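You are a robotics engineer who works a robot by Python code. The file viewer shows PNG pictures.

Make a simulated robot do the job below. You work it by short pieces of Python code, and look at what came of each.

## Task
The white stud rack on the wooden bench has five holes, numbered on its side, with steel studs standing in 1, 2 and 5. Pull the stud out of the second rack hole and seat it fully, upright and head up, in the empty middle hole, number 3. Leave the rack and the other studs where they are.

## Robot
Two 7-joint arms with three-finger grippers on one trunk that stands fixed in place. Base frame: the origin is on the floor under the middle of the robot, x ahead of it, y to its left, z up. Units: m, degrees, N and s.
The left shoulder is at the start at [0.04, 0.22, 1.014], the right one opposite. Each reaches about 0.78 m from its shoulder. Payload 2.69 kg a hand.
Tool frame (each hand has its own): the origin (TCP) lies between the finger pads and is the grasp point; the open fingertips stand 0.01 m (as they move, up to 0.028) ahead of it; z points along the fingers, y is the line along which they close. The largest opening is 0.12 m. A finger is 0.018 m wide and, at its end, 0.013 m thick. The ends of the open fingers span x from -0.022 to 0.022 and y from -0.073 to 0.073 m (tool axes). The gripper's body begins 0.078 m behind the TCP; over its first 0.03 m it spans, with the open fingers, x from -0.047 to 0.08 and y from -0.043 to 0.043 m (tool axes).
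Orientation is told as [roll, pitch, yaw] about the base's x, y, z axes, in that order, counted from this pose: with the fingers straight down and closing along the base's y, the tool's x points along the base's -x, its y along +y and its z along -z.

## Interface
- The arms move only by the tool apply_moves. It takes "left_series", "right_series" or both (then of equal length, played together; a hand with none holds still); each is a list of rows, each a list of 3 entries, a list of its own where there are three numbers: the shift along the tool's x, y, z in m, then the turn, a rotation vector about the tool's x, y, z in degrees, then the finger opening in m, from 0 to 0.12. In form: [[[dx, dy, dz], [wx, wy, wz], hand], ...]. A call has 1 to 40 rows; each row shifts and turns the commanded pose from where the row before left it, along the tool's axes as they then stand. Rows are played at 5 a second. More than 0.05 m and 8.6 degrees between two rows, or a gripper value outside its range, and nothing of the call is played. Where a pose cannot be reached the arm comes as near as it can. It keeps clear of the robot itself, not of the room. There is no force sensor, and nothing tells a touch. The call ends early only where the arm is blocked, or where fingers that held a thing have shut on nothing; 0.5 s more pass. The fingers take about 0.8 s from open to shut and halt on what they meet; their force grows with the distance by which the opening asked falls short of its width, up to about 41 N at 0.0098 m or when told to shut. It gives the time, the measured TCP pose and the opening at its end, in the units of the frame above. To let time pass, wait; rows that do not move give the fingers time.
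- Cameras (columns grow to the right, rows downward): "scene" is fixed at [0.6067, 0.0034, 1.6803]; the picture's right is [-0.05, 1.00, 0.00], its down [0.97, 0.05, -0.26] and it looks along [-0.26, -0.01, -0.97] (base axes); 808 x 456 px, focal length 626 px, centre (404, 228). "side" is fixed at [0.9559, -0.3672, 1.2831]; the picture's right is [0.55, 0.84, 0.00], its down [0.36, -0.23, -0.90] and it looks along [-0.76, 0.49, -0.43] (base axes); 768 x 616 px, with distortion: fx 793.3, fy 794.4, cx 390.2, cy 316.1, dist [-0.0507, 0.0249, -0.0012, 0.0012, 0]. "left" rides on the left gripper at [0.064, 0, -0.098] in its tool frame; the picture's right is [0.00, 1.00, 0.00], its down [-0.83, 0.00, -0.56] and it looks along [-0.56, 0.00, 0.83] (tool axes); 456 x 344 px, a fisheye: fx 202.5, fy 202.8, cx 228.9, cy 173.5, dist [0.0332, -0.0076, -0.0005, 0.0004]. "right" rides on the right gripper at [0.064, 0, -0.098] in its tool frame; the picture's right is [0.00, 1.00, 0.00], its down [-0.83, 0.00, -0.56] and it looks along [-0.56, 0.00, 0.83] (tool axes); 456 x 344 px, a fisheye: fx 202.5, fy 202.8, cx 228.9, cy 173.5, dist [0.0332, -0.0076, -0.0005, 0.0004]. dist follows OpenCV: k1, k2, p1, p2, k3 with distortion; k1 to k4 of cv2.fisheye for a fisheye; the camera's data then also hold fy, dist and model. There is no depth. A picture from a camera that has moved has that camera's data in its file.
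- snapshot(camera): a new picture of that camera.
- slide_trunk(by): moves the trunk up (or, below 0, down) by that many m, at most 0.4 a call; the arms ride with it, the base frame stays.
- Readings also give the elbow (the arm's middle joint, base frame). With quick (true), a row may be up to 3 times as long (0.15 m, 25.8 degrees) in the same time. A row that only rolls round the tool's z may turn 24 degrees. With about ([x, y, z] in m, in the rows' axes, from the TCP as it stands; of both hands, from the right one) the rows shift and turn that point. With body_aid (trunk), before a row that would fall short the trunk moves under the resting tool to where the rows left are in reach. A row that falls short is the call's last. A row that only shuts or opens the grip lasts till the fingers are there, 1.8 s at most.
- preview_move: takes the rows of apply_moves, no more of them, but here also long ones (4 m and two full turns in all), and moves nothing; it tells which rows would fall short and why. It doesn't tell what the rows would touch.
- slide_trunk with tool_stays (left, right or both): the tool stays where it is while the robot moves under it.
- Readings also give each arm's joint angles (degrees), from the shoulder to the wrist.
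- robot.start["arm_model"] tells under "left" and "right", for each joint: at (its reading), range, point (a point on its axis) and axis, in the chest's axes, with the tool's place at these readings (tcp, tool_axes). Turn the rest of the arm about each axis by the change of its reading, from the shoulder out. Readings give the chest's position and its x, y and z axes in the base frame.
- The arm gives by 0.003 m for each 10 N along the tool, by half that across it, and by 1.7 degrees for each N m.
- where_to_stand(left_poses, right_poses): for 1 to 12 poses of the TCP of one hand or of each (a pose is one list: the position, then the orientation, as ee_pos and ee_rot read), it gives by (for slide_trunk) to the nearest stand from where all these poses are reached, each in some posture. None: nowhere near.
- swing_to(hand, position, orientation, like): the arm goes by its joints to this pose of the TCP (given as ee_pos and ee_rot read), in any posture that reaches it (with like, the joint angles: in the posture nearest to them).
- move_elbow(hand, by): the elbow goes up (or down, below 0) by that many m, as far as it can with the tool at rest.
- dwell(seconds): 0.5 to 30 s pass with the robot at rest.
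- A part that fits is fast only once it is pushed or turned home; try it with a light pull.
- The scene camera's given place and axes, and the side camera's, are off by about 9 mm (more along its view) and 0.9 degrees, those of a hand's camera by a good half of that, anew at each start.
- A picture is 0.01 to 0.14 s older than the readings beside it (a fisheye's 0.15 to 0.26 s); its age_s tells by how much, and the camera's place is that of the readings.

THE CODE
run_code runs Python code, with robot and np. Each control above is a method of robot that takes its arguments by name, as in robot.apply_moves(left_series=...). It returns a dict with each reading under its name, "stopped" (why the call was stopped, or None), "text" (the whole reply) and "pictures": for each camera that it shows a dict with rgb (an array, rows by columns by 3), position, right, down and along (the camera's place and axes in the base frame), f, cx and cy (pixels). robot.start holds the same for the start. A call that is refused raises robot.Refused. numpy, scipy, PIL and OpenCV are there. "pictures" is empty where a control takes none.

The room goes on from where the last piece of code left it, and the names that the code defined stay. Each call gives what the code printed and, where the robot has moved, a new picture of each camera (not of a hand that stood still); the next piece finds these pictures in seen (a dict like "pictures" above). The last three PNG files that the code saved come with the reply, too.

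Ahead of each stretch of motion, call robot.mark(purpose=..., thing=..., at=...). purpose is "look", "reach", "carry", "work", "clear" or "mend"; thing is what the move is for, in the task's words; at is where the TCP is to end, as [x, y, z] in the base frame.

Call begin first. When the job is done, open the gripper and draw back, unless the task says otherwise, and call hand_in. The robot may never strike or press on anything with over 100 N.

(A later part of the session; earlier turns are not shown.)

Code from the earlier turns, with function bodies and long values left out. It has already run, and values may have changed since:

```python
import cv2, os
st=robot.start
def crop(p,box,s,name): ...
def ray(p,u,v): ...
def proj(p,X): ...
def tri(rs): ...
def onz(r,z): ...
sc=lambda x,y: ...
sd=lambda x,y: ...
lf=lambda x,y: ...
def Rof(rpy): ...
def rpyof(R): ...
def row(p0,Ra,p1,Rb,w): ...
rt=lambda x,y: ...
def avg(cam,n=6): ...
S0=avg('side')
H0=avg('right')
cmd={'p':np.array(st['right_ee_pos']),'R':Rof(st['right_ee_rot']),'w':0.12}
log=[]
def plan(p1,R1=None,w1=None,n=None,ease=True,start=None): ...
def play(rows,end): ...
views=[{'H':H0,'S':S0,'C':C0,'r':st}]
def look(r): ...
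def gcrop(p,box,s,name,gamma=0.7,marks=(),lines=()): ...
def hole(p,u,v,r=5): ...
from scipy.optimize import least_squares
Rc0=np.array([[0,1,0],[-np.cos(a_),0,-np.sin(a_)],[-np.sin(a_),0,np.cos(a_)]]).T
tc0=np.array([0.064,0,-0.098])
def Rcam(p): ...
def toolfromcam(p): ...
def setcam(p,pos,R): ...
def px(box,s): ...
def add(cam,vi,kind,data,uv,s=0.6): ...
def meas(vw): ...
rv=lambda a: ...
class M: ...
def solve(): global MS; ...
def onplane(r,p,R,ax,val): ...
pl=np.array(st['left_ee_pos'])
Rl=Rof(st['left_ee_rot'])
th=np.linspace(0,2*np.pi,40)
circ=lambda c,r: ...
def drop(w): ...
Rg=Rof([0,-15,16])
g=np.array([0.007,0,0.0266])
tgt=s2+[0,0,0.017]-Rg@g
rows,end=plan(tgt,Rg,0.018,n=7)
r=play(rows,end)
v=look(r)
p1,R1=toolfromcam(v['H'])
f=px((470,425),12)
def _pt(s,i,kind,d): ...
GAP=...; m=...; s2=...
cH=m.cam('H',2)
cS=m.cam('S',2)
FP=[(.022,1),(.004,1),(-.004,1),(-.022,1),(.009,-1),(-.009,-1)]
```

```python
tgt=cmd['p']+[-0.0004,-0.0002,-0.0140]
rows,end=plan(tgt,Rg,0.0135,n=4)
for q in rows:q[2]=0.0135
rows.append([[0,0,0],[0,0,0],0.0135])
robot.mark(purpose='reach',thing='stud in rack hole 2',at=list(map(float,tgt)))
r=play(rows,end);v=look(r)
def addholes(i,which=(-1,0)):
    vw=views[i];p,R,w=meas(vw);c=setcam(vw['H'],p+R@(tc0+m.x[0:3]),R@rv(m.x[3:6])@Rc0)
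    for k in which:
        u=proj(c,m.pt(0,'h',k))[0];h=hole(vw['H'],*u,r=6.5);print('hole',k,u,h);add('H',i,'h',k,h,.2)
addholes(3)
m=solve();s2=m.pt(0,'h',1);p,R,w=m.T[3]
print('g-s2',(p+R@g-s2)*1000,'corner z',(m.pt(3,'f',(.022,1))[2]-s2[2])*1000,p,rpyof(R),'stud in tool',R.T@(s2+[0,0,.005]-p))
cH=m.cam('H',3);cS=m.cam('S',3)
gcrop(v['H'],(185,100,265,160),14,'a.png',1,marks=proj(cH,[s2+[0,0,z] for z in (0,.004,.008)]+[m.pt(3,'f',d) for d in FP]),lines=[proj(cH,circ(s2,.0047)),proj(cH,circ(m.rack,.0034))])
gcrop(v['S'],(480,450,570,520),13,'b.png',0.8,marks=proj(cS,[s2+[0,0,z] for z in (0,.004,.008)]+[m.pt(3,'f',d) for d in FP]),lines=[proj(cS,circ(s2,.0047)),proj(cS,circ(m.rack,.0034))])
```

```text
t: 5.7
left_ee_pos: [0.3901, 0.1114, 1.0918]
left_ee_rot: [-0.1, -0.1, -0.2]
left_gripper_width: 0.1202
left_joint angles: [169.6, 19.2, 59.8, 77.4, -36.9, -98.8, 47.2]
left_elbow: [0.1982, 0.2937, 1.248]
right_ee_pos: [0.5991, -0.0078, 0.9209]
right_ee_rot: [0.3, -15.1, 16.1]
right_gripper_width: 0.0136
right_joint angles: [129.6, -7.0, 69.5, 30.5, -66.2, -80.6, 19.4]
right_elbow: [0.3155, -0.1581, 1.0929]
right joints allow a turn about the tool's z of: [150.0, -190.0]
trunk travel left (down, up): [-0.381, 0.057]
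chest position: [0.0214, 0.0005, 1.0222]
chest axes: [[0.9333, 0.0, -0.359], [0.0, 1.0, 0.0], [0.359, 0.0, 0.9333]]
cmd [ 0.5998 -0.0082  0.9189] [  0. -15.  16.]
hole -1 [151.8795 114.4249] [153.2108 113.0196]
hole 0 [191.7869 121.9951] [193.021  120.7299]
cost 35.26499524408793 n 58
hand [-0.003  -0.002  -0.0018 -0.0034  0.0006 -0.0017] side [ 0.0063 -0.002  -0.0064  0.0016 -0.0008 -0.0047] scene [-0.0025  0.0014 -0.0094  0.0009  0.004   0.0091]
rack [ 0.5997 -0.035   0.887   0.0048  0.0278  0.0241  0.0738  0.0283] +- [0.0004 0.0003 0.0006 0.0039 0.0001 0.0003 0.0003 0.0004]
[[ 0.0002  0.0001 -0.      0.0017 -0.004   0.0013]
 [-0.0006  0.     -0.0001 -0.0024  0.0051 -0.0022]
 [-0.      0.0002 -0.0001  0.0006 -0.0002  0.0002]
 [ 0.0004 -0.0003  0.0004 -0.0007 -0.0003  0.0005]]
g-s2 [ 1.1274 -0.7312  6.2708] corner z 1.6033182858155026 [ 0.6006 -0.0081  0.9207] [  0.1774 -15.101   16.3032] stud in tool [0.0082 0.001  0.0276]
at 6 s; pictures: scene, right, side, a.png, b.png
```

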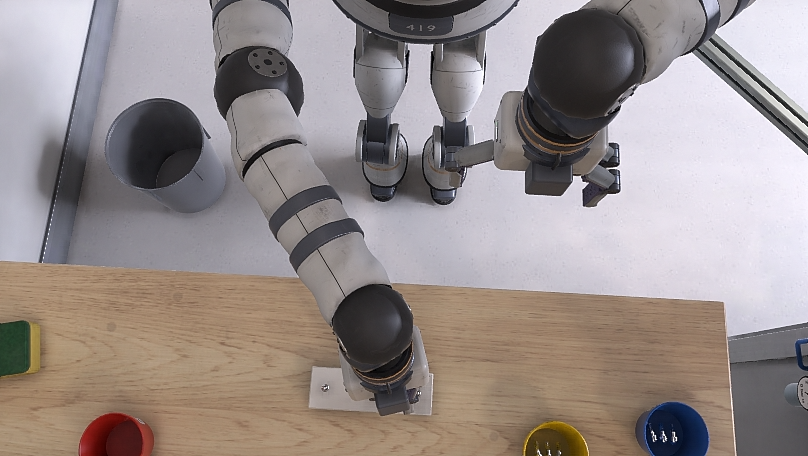

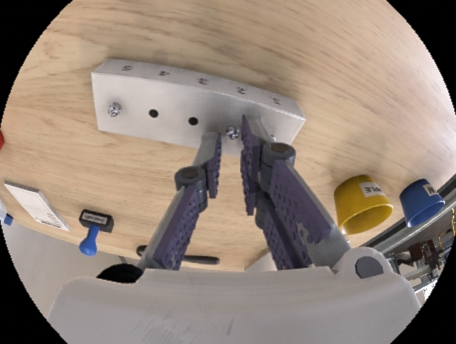

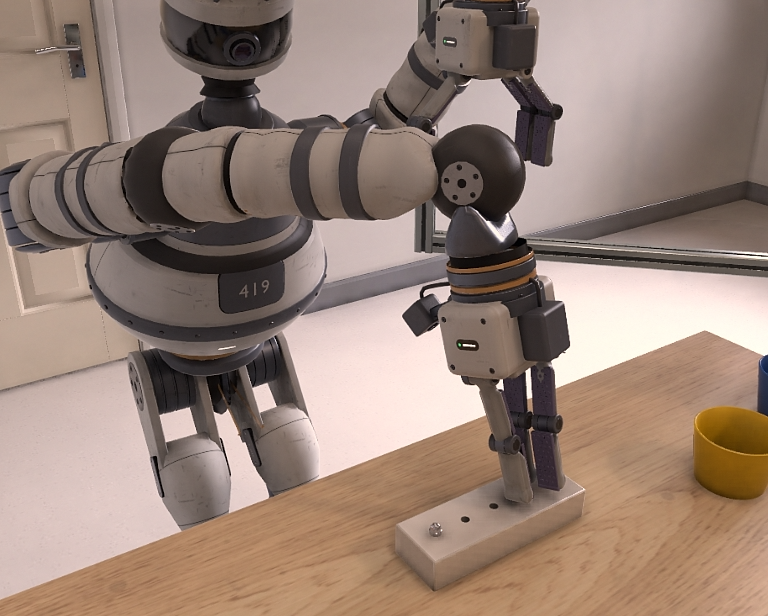

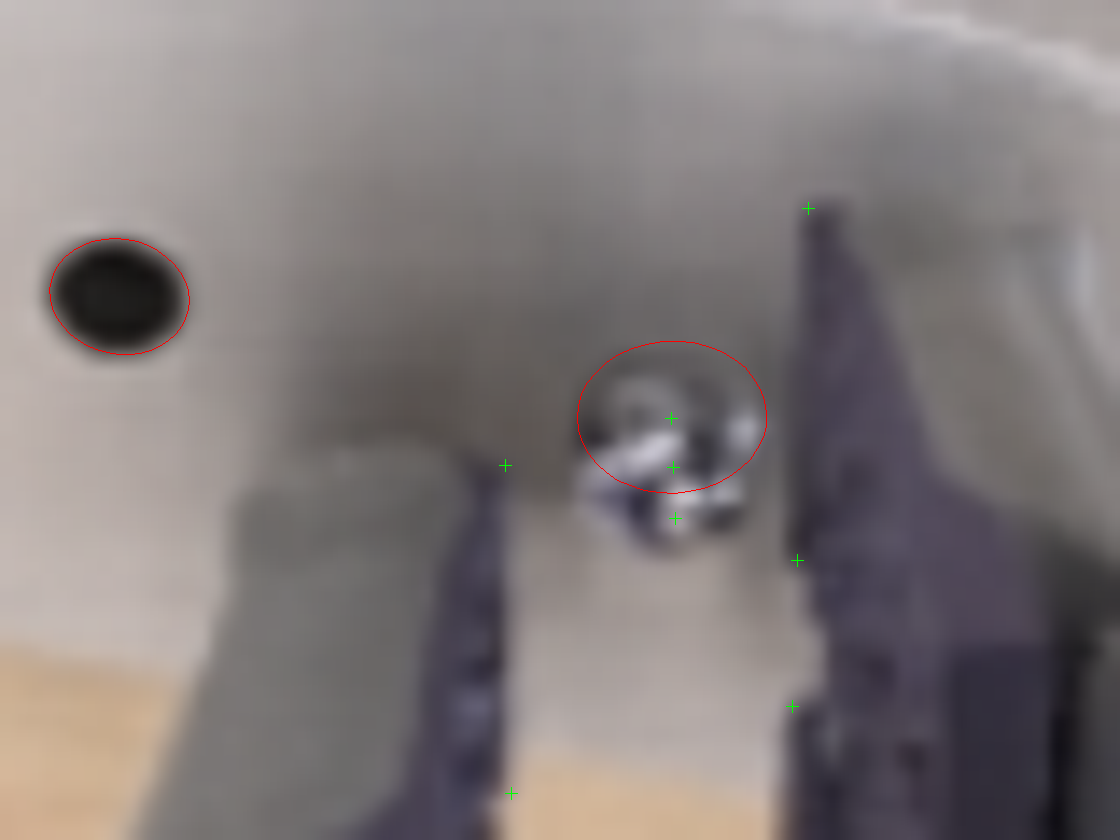

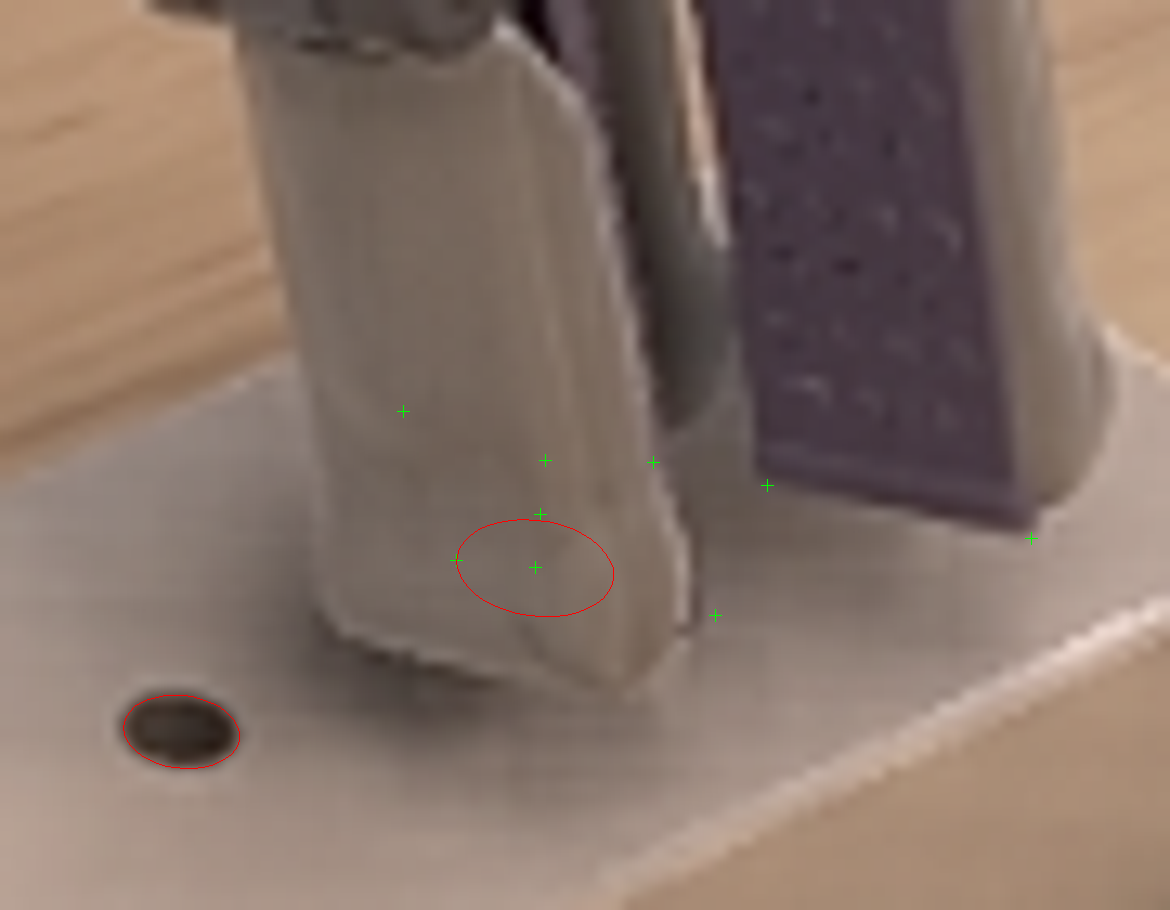

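```python
cc=m.pt(0,'c',(1,-1));o,d=ray(m.cam('S',0),*sd(272,753));t=np.dot((cc-o)[:2],d[:2])/np.dot(d[:2],d[:2]);zb=(o+t*d)[2];print('bench',zb,cc[2]-zb)
RH=cc[2]-zb
from scipy.ndimage import map_coordinates,gaussian_filter
def hcam(p,R): return setcam(H0,p+R@(tc0+m.x[0:3]),R@rv(m.x[3:6])@Rc0)
def hp(img):
    a=np.log(img.astype(float).mean(2)+10);return gaussian_filter(a,0.9)-gaussian_filter(a,4)
def rays(c,uv):
    K=np.array([[c['f'],0,c['cx']],[0,c['fy'],c['cy']],[0,0,1.]])
    n=cv2.fisheye.undistortPoints(uv[None].astype(float),K,np.array(c['dist'],float))[0]
    return np.c_[n,np.ones(len(n))]@np.array([c['right'],c['down'],c['along']])
fm=np.zeros((344,456),np.uint8);cv2.fillPoly(fm,[np.array([(197,122),(215,98),(275,100),(312,140),(365,235),(456,250),(456,344),(0,344),(0,260),(120,250),(160,170)])],1)
def track(i,ref=2,init=None):
    p0,Ra,_=m.T[ref];c0=hcam(p0,Ra)
    yy,xx=np.mgrid[6:260:2,20:440:2];uv=np.c_[xx.ravel(),yy.ravel()]
    uv=uv[(fm[uv[:,1],uv[:,0]]==0)&(np.hypot(uv[:,0]-229,uv[:,1]-173)<215)]
    D=rays(c0,uv);o=c0['position'];ok=D[:,2]<-0.05;uv=uv[ok];D=D[ok]
    on=lambda z:o+D*((z-o[2])/D[:,2])[:,None]
    Xt=on(m.rack[2]);Xb=on(m.rack[2]-RH);lt=(Xt-m.rack)@m.Rr;lb=(Xb-m.rack)@m.Rr
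    top=(abs(lt[:,0])<.008)&(lt[:,1]<.008)&(lt[:,1]>-.036)
    nr=lambda l:(abs(l[:,0])<m.hw+.012)&(abs(l[:,1])<m.hl+.012)
    ben=~nr(lt)&~nr(lb)&(Xb[:,0]>.485)&(Xb[:,0]<.68)&(Xb[:,1]>-.22)&(Xb[:,1]<.11)
    X=np.r_[Xt[top],Xb[ben]];u=np.r_[uv[top],uv[ben]];wt=np.r_[np.full(top.sum(),.3),np.ones(ben.sum())]
    A=hp(views[ref]['H']['rgb'])[u[:,1],u[:,0]];B=hp(views[i]['H']['rgb'])
    p1,R1,_=meas(views[i])
    q=proj(hcam(p1,R1),X);qi=np.clip(q.round().astype(int),0,[455,343]);k=(q[:,1]>5)&(fm[qi[:,1],qi[:,0]]==0)&(np.hypot(q[:,0]-229,q[:,1]-173)<220)
    X,A,wt=X[k],A[k],wt[k]
    def res(x):
        q=proj(hcam(p1+x[:3]*1e-3,rv(x[3:]*5e-3)@R1),X);return (map_coordinates(B,[q[:,1],q[:,0]],order=1)-A)*wt
    so=least_squares(res,np.full(6,.01),diff_step=None,loss='soft_l1',f_scale=.01)
    print('track',i,len(X),'rms',np.std(so.fun).round(4),'sig',np.std(A*wt).round(4))
    return p1+so.x[:3]*1e-3,rv(so.x[3:]*5e-3)@R1
p,R=track(3);print(p,rpyof(R),'ref',m.T[2][0],'moved',(p+R@g-m.T[2][0]-m.T[2][1]@g)*1000,'stud in tool',R.T@(s2+[0,0,.005]-p),'corner',(p+R@[.022,.007,m.zt-drop(.0136)])[2]-s2[2])
def fk(r):
    am=st['arm_model']['right'];T=np.eye(4)
    for a0,a,pt,ax in zip(am['at'],r['right_joint angles'],am['point'],am['axis']):
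        Q=rv(np.radians(a-a0)*np.array(ax)/np.linalg.norm(ax));S=np.eye(4);S[:3,:3]=Q;S[:3,3]=pt-Q@pt;T=T@S
    C=np.array(r['chest axes']).T
    return r['chest position']+C@(T[:3,:3]@am['tcp']+T[:3,3]),rpyof(C@T[:3,:3]@np.array(am['tool_axes']).T)
for q in log: print(fk(q))
gcrop(v['H'],(195,100,275,160),14,'a.png',0.6)
```

```text
bench 0.8603074828881874 0.026647821257145043
track 3 6762 rms 0.0031 sig 0.0234
[ 0.6001 -0.0079  0.9216] [  0.1049 -15.0742  16.2749] ref [ 0.6    -0.007   0.9335] moved [  0.1169  -0.7077 -11.9816] stud in tool [0.008  0.0008 0.0285] corner 0.002431278765350431
(array([ 0.5539, -0.0245,  0.9916]), array([ -0.2856, -13.8575,  18.0039]))
(array([ 0.6006, -0.0069,  0.9342]), array([ -0.1997, -14.907 ,  16.2244]))
(array([ 0.6009, -0.0074,  0.9202]), array([  0.1414, -15.0773,  16.1484]))
at 6 s; pictures: a.png
```

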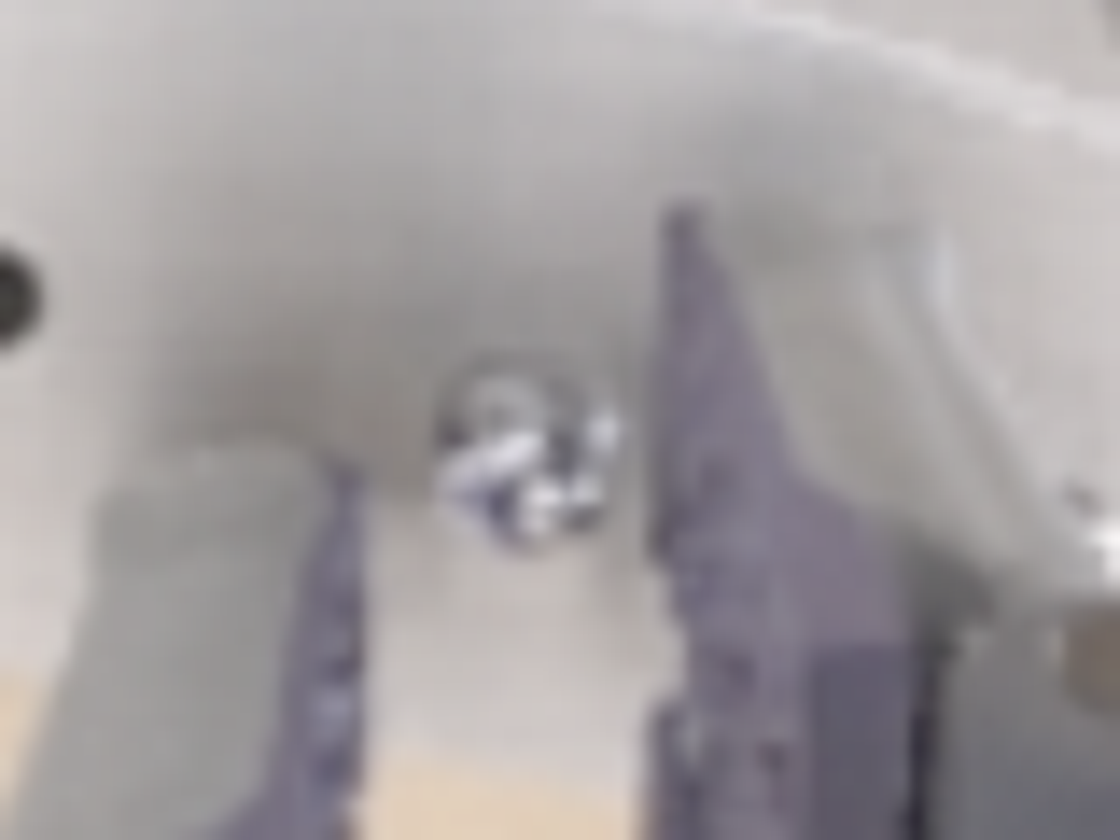

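```python
def sidetrack(i,poses,ref=2,pts0=((470,327),(487,303),(495,352),(456,298),(553,305),(463,163))):
    a=cv2.cvtColor(views[ref]['S']['rgb'],cv2.COLOR_RGB2GRAY);b=cv2.cvtColor(views[i]['S']['rgb'],cv2.COLOR_RGB2GRAY)
    cS=m.cam('S',0);p0,Ra,_=m.T[ref]
    L=np.array([onplane(ray(cS,*u),p0,Ra,1,-.043 if u[0]<540 else -.015) for u in pts0])
    g0=proj(cS,poses[0][0]+L@poses[0][1].T).astype(np.float32)
    q,ok,e=cv2.calcOpticalFlowPyrLK(a,b,np.array(pts0,np.float32),g0.copy(),winSize=(17,17),maxLevel=0,flags=cv2.OPTFLOW_USE_INITIAL_FLOW)
    print('flow',(q-np.array(pts0)).round(2).tolist())
    for p,R in poses: print('obs-pred',(q-proj(cS,p+L@R.T)).round(2).tolist())
sidetrack(3,[(p,R),m.T[3][:2]])
for RH in (0.024,0.028,0.032):
    p,R=track(3);print(RH,p,rpyof(R))
    p,R=track(1);print(RH,p,rpyof(R),m.T[1][0],rpyof(m.T[1][1]))
RH=0.027
for k in (0,3): print(hole(views[k]['S'],493.3,505.5,7),hole(views[k]['S'],464.7,519,7))
```

```text
flow [[-2.98, 17.91], [-3.44, 18.64], [-3.02, 17.64], [-2.68, 18.03], [-3.83, 18.08], [-1.89, 19.97]]
obs-pred [[-0.32, 1.3], [-0.37, 1.34], [-0.21, 1.14], [0.02, 1.1], [-0.26, 1.17], [1.94, 0.47]]
obs-pred [[-0.39, -0.25], [-0.42, -0.26], [-0.32, -0.42], [-0.01, -0.47], [-0.33, -0.33], [2.07, -1.2]]
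track 3 6949 rms 0.0033 sig 0.0232
0.024 [ 0.6    -0.0079  0.9217] [  0.0963 -15.122   16.2832]
track 1 6524 rms 0.009 sig 0.0214
0.024 [ 0.5527 -0.0263  0.9908] [ -0.0056 -13.4594  18.0598] [ 0.5524 -0.0257  0.9908] [ -0.3691 -13.5274  18.046 ]
track 3 6660 rms 0.0031 sig 0.0235
0.028 [ 0.6001 -0.0079  0.9215] [  0.1104 -15.0384  16.2692]
track 1 6282 rms 0.0089 sig 0.0217
0.028 [ 0.5518 -0.0262  0.9923] [ -0.1297 -13.2754  18.0411] [ 0.5524 -0.0257  0.9908] [ -0.3691 -13.5274  18.046 ]
track 3 6390 rms 0.0032 sig 0.0237
0.032 [ 0.6002 -0.0079  0.9213] [  0.1251 -14.9085  16.2516]
track 1 6055 rms 0.0091 sig 0.0218
0.032 [ 0.551  -0.026   0.9938] [ -0.2774 -13.0863  18.0254] [ 0.5524 -0.0257  0.9908] [ -0.3691 -13.5274  18.046 ]
[493.4278 505.6783] [464.9425 519.0123]
[494.0794 505.245 ] [464.9842 519.0086]
at 6 s; pictures: none, as the robot has not moved
```

```python
old=views.pop();v=look(r)
print(toolfromcam(v['H'])[0],toolfromcam(old['H'])[0],v['H']['age_s'],np.abs(v['H']['rgb'].astype(float)-old['H']['rgb']).mean())
print(hole(v['H'],153,113,6.5),hole(old['H'],153,113,6.5),hole(r['pictures']['right'],153,113,6.5) if 'right' in r['pictures'] else None)
p,R=track(3);print(p,rpyof(R))
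sidetrack(3,[(p,R),m.T[3][:2]])
```

```text
[ 0.6013 -0.0077  0.9198] [ 0.6013 -0.0077  0.9198] 0.209 5.592955256357949
[153.2076 113.0191] [153.2108 113.0196] None
track 3 6733 rms 0.0031 sig 0.0234
[ 0.6001 -0.0079  0.9215] [  0.1048 -15.0664  16.2737]
flow [[-2.98, 17.91], [-3.44, 18.64], [-3.01, 17.65], [-2.69, 18.02], [-3.81, 18.08], [-1.89, 19.97]]
obs-pred [[-0.34, 1.28], [-0.39, 1.31], [-0.23, 1.11], [-0.01, 1.06], [-0.26, 1.13], [1.89, 0.44]]
obs-pred [[-0.39, -0.25], [-0.42, -0.26], [-0.32, -0.41], [-0.01, -0.48], [-0.3, -0.33], [2.07, -1.2]]
at 6 s; pictures: none, as the robot has not moved
```

```python
fw=np.array([np.cos(np.radians(16)),np.sin(np.radians(16)),0]);ly=Rg[:,1];up=np.array([0,0,1.])
def state(i):
    p,R=track(i);print(p,rpyof(R),'g-s2 (fw,ly,up)',np.array([fw,ly,up])@(p+R@g-s2)*1000,'corner',1000*((p+R@[.022,.007,m.zt-drop(views[i]['r']['right_gripper_width'])])[2]-s2[2]))
    sidetrack(i,[(p,R)]);print('fk',fk(views[i]['r']),'h4',hole(views[i]['S'],464.7,519,7));views[i]['pose']=(p,R);return p,R
state(3)
tgt=cmd['p']-0.0010*fw+0.0005*ly-0.0017*up
rows,end=plan(tgt,Rg,0.0135,n=2)
robot.mark(purpose='reach',thing='stud in rack hole 2',at=list(map(float,tgt)))
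r=play(rows,end);v=look(r)
p,R=state(4)
gcrop(v['H'],(195,100,275,160),14,'a.png',0.7)
gcrop(v['S'],(480,450,570,520),13,'b.png',0.8)
```

```text
track 3 6733 rms 0.0031 sig 0.0234
[ 0.6001 -0.0079  0.9215] [  0.1048 -15.0664  16.2737] g-s2 (fw,ly,up) [ 0.4462 -0.7704  7.0843] corner 2.416586576929114
flow [[-2.98, 17.91], [-3.44, 18.64], [-3.01, 17.65], [-2.69, 18.02], [-3.81, 18.08], [-1.89, 19.97]]
obs-pred [[-0.34, 1.28], [-0.39, 1.31], [-0.23, 1.11], [-0.01, 1.06], [-0.26, 1.13], [1.89, 0.44]]
fk (array([ 0.6009, -0.0074,  0.9202]), array([  0.1414, -15.0773,  16.1484])) h4 [464.9839 519.0099]
t: 6.3
left_ee_pos: [0.3901, 0.1113, 1.0918]
left_ee_rot: [-0.1, -0.1, -0.2]
left_gripper_width: 0.1202
left_joint angles: [169.5, 19.2, 59.8, 77.4, -36.9, -98.8, 47.2]
left_elbow: [0.1982, 0.2937, 1.248]
right_ee_pos: [0.5998, -0.0078, 0.92]
right_ee_rot: [0.4, -15.2, 16.1]
right_gripper_width: 0.0136
right_joint angles: [129.8, -6.4, 69.5, 31.8, -66.2, -80.2, 20.1]
right_elbow: [0.3144, -0.1594, 1.0999]
right joints allow a turn about the tool's z of: [150.0, -190.0]
trunk travel left (down, up): [-0.381, 0.057]
chest position: [0.0213, 0.0004, 1.0223]
chest axes: [[0.9335, 0.0, -0.3587], [0.0, 1.0, 0.0001], [0.3587, -0.0001, 0.9335]]
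cmd [ 0.5987 -0.008   0.9172] [  0. -15.  16.]
track 4 6732 rms 0.0033 sig 0.0234
[ 0.6002 -0.0076  0.9201] [  0.1837 -15.0997  16.227 ] g-s2 (fw,ly,up) [ 0.6693 -0.4839  5.6133] corner 0.9465431189417117
flow [[-3.63, 18.23], [-4.14, 19.02], [-3.66, 17.78], [-3.41, 18.19], [-4.62, 18.25], [-2.4, 20.51]]
obs-pred [[-1.15, -0.39], [-1.19, -0.4], [-1.01, -0.72], [-0.88, -0.8], [-1.1, -0.71], [1.41, -1.41]]
fk (array([ 0.6001, -0.0075,  0.9201]), array([  0.2913, -15.1611,  16.0346])) h4 [464.8087 518.7404]
at 6 s; pictures: scene, side, a.png, b.png
```

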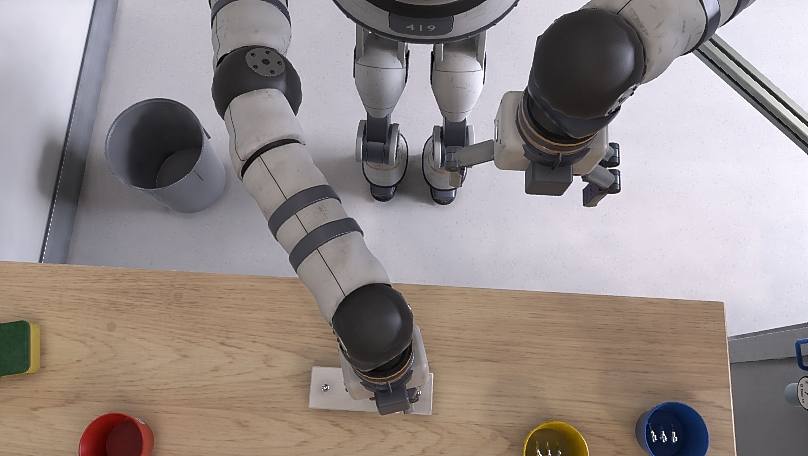

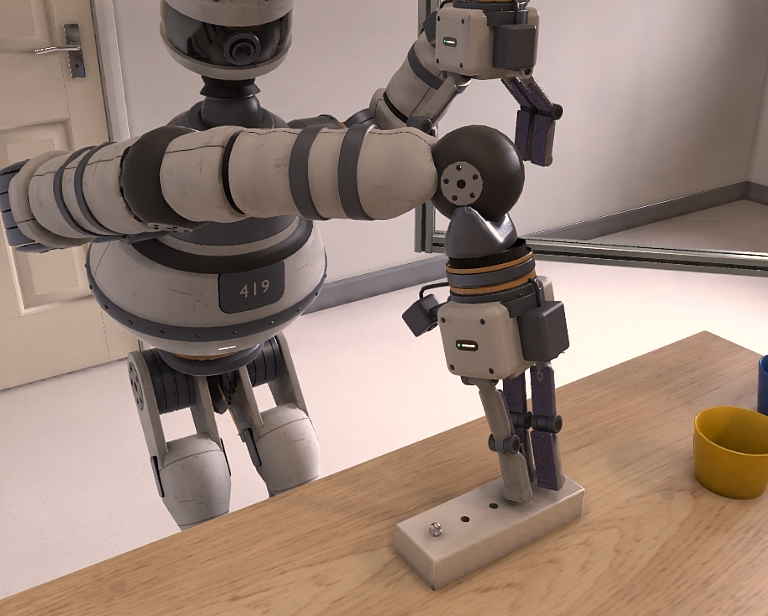

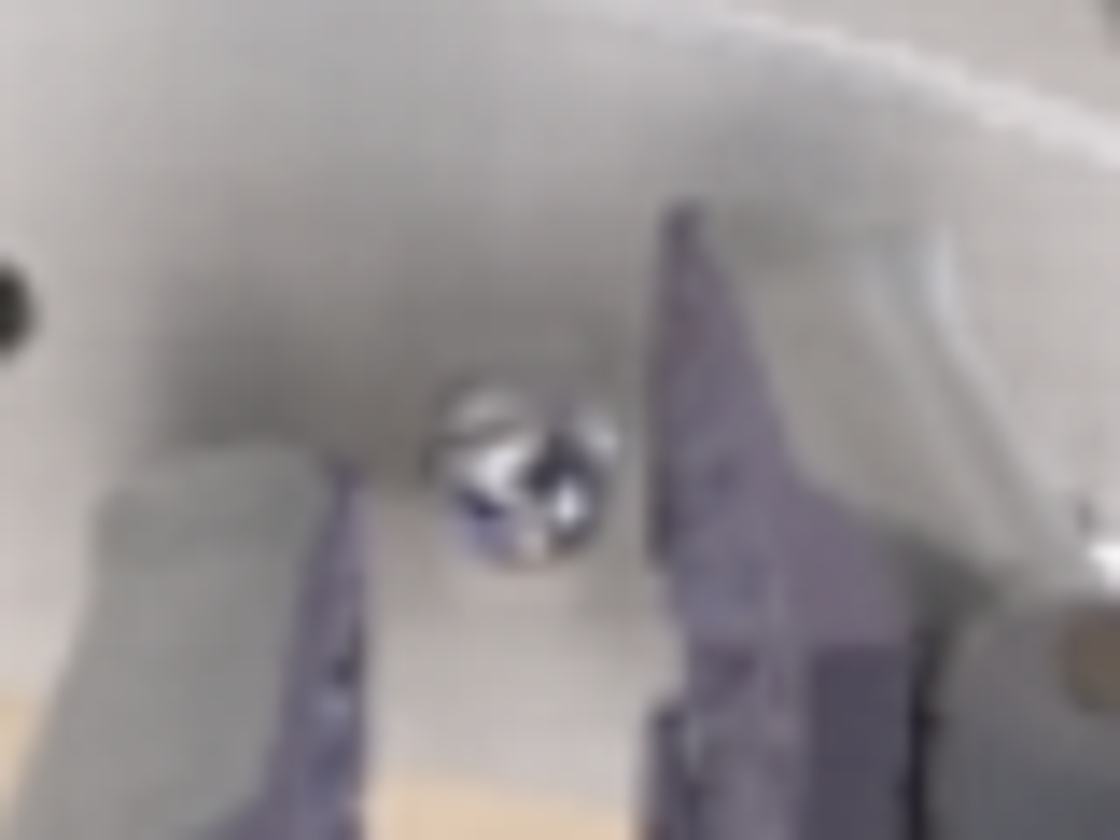

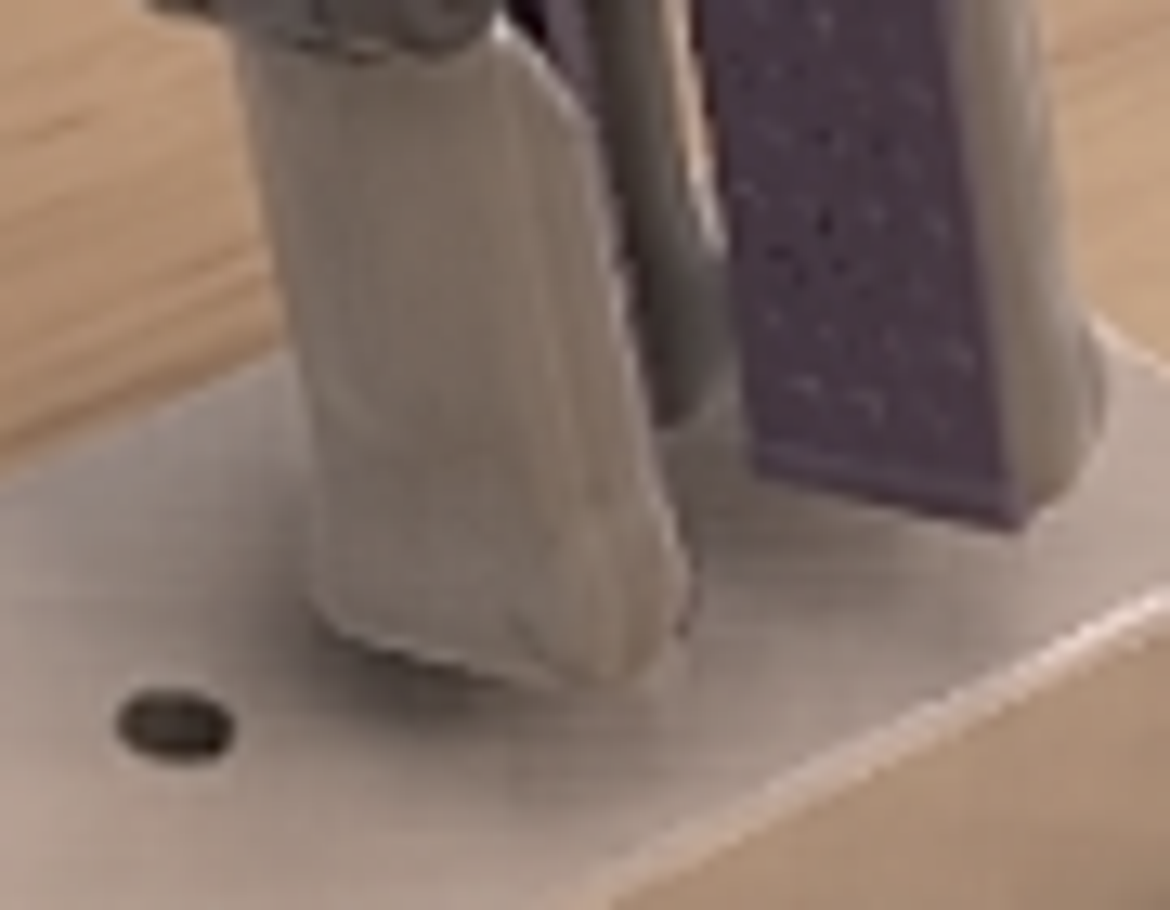

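```python
def flow(c,i,j,P_,ws=15):
    a=cv2.cvtColor(views[i][c]['rgb'],cv2.COLOR_RGB2GRAY);b=cv2.cvtColor(views[j][c]['rgb'],cv2.COLOR_RGB2GRAY)
    P_=np.array(P_,np.float32);q,ok,e=cv2.calcOpticalFlowPyrLK(a,b,P_,None,winSize=(ws,ws),maxLevel=1);return [[round(float(a),2) for a in z] for z in (q-P_)]
RP=[(705,332),(72,48),(435,529),(465,519),(584,490),(434,588)]
for j in (2,3,4): print(j,flow('S',0,j,RP),'\n  ',flow('C',0,j,[(723,303),(325,388),(312,367),(433,374),(431,414)]))
print('hand 3->4',flow('H',3,4,[(153,113),(193,121),(114,109),(93,72),(304,118),(97,218),(372,190),(233,133)],11))
print('side fingers 3->4',flow('S',3,4,[(559,490),(512,445),(555,423),(467,345),(460,183)]))
print('scene hand 3->4',flow('C',3,4,[(405,411),(380,414),(346,392),(415,397)],11),'2->3',flow('C',2,3,[(408,412),(383,416),(349,392),(418,398)],11))
```

```text
2 [[0.02, 0.08], [0.06, -0.0], [0.03, 0.01], [0.04, -0.0], [0.1, 0.02], [-0.03, -0.19]] 
   [[0.01, -0.01], [0.0, 0.01], [0.0, 0.02], [-0.24, -3.62], [-0.06, -0.24]]
3 [[0.02, 0.08], [0.07, 0.0], [0.04, -0.02], [0.06, -0.01], [0.14, 0.04], [-0.05, -0.2]] 
   [[0.02, 0.01], [-0.0, 0.06], [0.01, 0.05], [-0.02, -0.26], [-0.02, -0.31]]
4 [[0.03, 0.08], [0.07, -0.0], [-0.2, -0.07], [-0.13, -0.27], [-0.42, -0.44], [-0.09, -0.32]] 
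   [[0.01, -0.0], [0.09, -0.15], [0.05, -0.13], [-0.07, -0.62], [0.19, -0.52]]
hand 3->4 [[-1.03, 0.94], [-0.75, 0.91], [-1.27, 1.02], [-1.78, 0.25], [0.33, 0.49], [0.47, 1.05], [0.34, 0.63], [-0.93, 1.0]]
side fingers 3->4 [[-0.62, -0.11], [-0.44, -0.28], [-0.57, 0.01], [-0.71, 0.28], [-0.49, 0.54]]
scene hand 3->4 [[0.05, -0.47], [0.02, -0.77], [0.27, -0.19], [0.06, -0.45]] 2->3 [[-2.35, -0.16], [-1.48, -0.48], [-0.21, 0.16], [-2.59, 0.29]]
at 6 s; pictures: none, as the robot has not moved
```

```python
tgt=cmd['p']+0.0018*up
rows,end=plan(tgt,Rg,0.0135,n=1)
rows+= [[[0,0,0],[0,0,0],0.005],[[0,0,0],[0,0,0],0.005]];end['w']=0.005
robot.mark(purpose='reach',thing='stud in rack hole 2',at=list(map(float,tgt)))
r=play(rows,end);v=look(r)
p,R=state(5)
print(flow('S',3,5,RP))
gcrop(v['H'],(180,100,260,160),14,'a.png',0.7)
gcrop(v['S'],(480,450,570,520),13,'b.png',0.8)
```

```text
t: 7.3
left_ee_pos: [0.3901, 0.1114, 1.0918]
left_ee_rot: [0.0, -0.1, -0.2]
left_gripper_width: 0.1202
left_joint angles: [169.6, 19.2, 59.8, 77.4, -36.9, -98.8, 47.2]
left_elbow: [0.1982, 0.2937, 1.248]
right_ee_pos: [0.5997, -0.0076, 0.9201]
right_ee_rot: [-0.1, -15.1, 16.2]
right_gripper_width: 0.0071
right_joint angles: [129.9, -6.9, 69.3, 31.2, -66.3, -80.5, 19.9]
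right_elbow: [0.315, -0.1588, 1.097]
right joints allow a turn about the tool's z of: [150.0, -190.0]
trunk travel left (down, up): [-0.381, 0.057]
chest position: [0.0214, 0.0005, 1.0222]
chest axes: [[0.9333, 0.0, -0.3591], [0.0, 1.0, 0.0], [0.3591, 0.0, 0.9333]]
cmd [ 0.5987 -0.008   0.919 ] [  0. -15.  16.]
track 5 6732 rms 0.0036 sig 0.0234
[ 0.5995 -0.0074  0.9205] [ -0.2574 -14.8976  16.2764] g-s2 (fw,ly,up) [-0.0713 -0.315   5.9913] corner 1.9772753331396276
flow [[-2.9, 16.97], [-3.1, 17.78], [-2.89, 16.78], [-2.4, 17.07], [-3.71, 17.49], [-0.56, 19.3]]
obs-pred [[-1.09, 0.12], [-1.04, 0.14], [-0.75, -0.03], [-0.77, -0.09], [-0.95, -0.17], [1.25, -0.7]]
fk (array([ 0.6001, -0.007 ,  0.921 ]), array([ -0.201 , -15.1665,  16.2082])) h4 [464.7504 518.6066]
[[-0.01, -0.0], [0.0, -0.0], [-0.24, -0.29], [-0.24, -0.38], [-0.54, -0.61], [0.06, -0.18]]
at 7 s; pictures: scene, right, side, a.png, b.png
```

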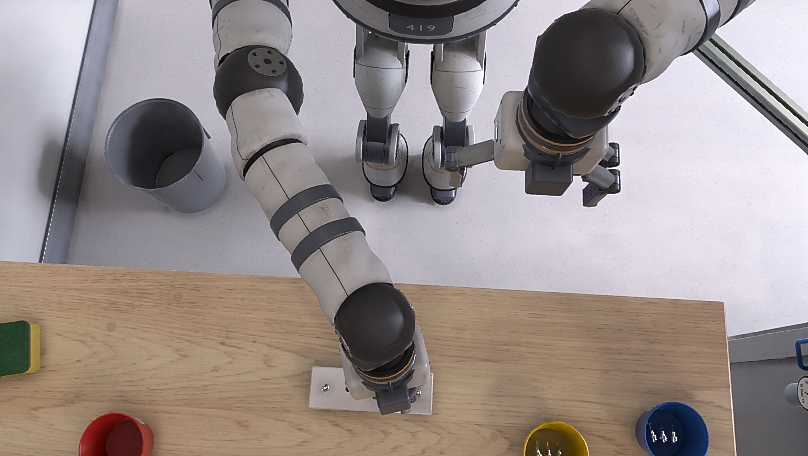

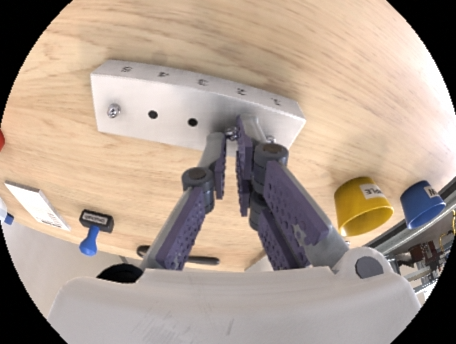

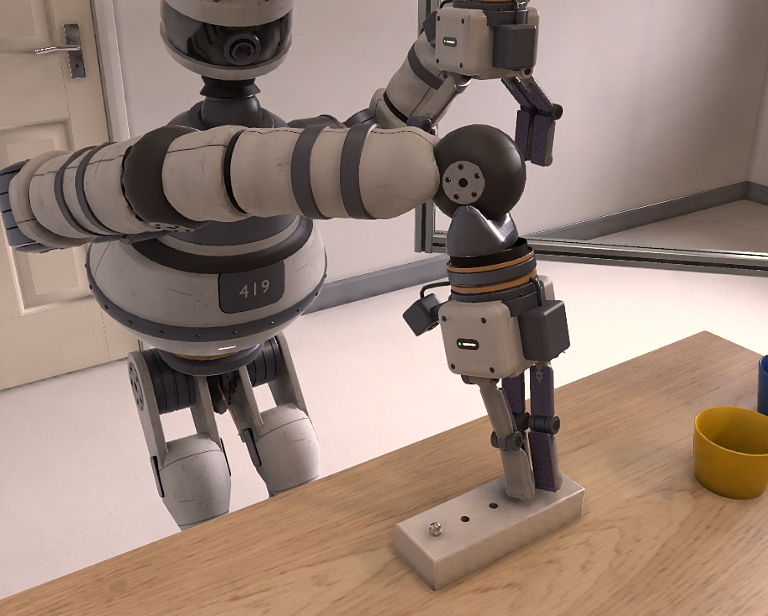

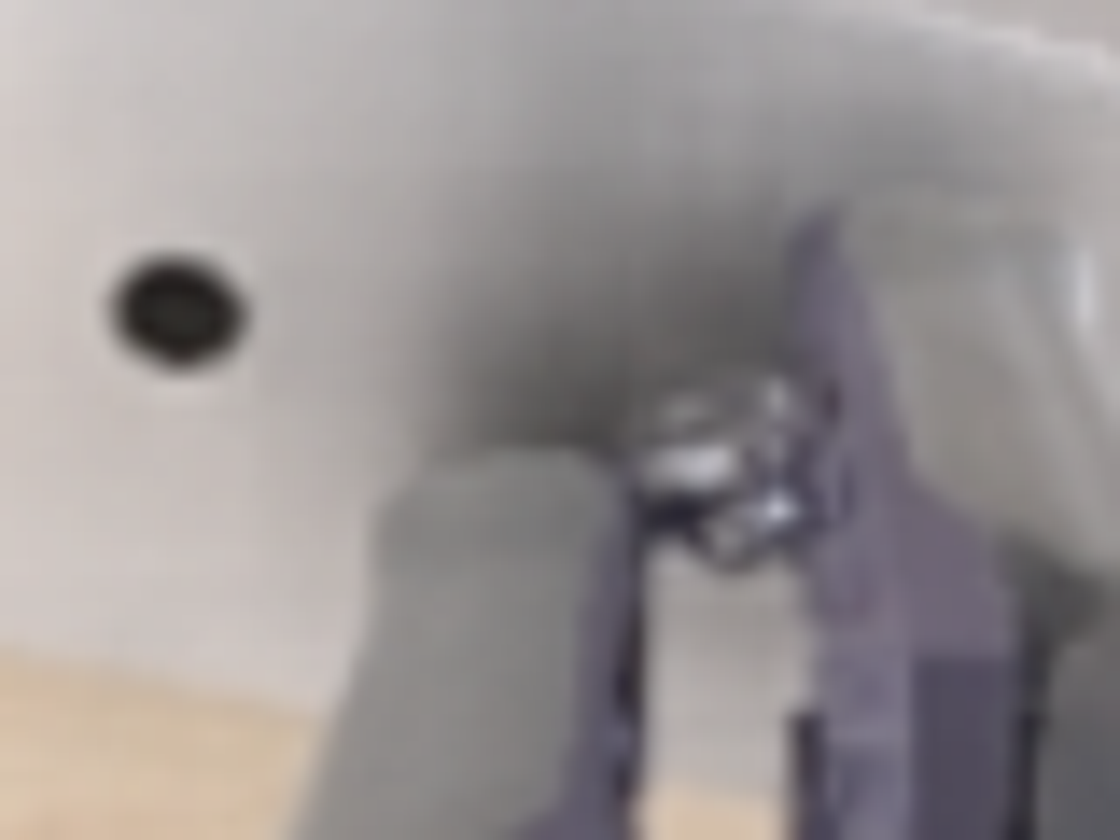

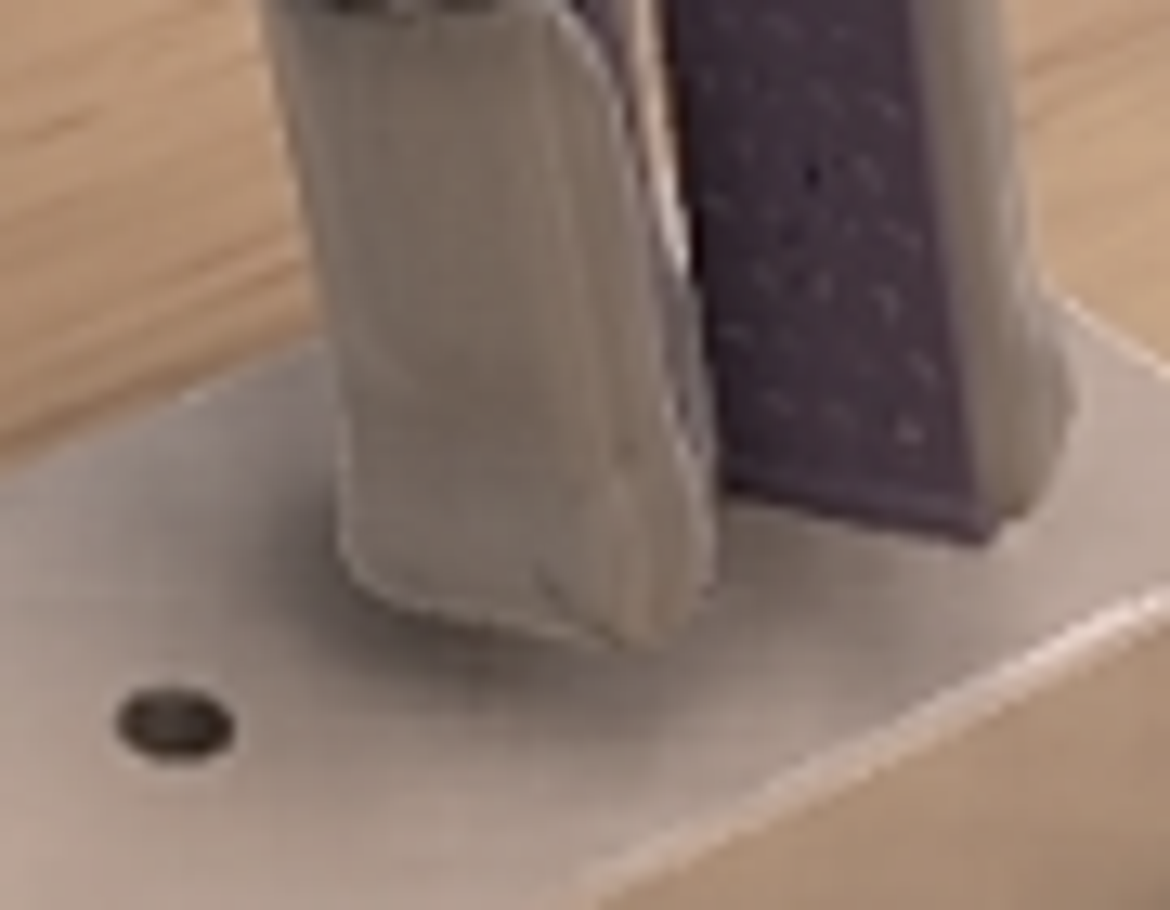

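```python
pg=cmd['p'].copy()
Z=lambda:[[0,0,0],[0,0,0],cmd['w']]
tgt=pg+0.012*up
rows,end=plan(tgt,Rg,n=4);rows.append(Z())
robot.mark(purpose='work',thing='stud in rack hole 2',at=list(map(float,tgt)))
r=play(rows,end);v=look(r)
p,R=state(6)
print(flow('S',5,6,RP))
gcrop(v['H'],(180,95,260,155),14,'a.png',0.7)
gcrop(v['S'],(480,445,570,515),13,'b.png',0.8)
```

```text
t: 8.6
left_ee_pos: [0.3902, 0.1114, 1.0917]
left_ee_rot: [0.0, -0.1, -0.2]
left_gripper_width: 0.1202
left_joint angles: [169.6, 19.2, 59.8, 77.4, -36.9, -98.8, 47.2]
left_elbow: [0.1982, 0.2937, 1.248]
right_ee_pos: [0.5984, -0.0066, 0.9329]
right_ee_rot: [-0.1, -15.1, 16.2]
right_gripper_width: 0.0071
right_joint angles: [130.7, -8.1, 69.4, 28.4, -65.5, -82.3, 18.5]
right_elbow: [0.3119, -0.1537, 1.1032]
right joints allow a turn about the tool's z of: [150.0, -190.0]
trunk travel left (down, up): [-0.381, 0.057]
chest position: [0.0215, 0.0005, 1.0222]
chest axes: [[0.9333, 0.0, -0.3591], [0.0, 1.0, -0.0001], [0.3591, 0.0, 0.9333]]
cmd [ 0.5987 -0.008   0.931 ] [  0. -15.  16.]
track 6 6780 rms 0.0039 sig 0.0235
[ 0.5984 -0.0069  0.9319] [ -0.2175 -14.9783  16.2931] g-s2 (fw,ly,up) [-0.9708  0.5597 17.3983] corner 13.368589670295972
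flow [[-2.7, 0.55], [-2.92, 0.68], [-2.55, 0.41], [-2.43, 0.6], [-2.82, 0.53], [-1.71, 0.8]]
obs-pred [[-1.01, -0.72], [-1.05, -0.71], [-0.74, -0.76], [-0.77, -0.8], [-0.71, -0.8], [0.31, -1.27]]
fk (array([ 0.5992, -0.0067,  0.933 ]), array([ -0.2236, -15.0874,  16.2179])) h4 [464.7433 518.6096]
[[0.01, -0.0], [-0.01, -0.0], [-0.0, -0.01], [-0.01, 0.0], [-0.03, -0.01], [-0.02, 0.05]]
at 9 s; pictures: scene, right, side, a.png, b.png
```

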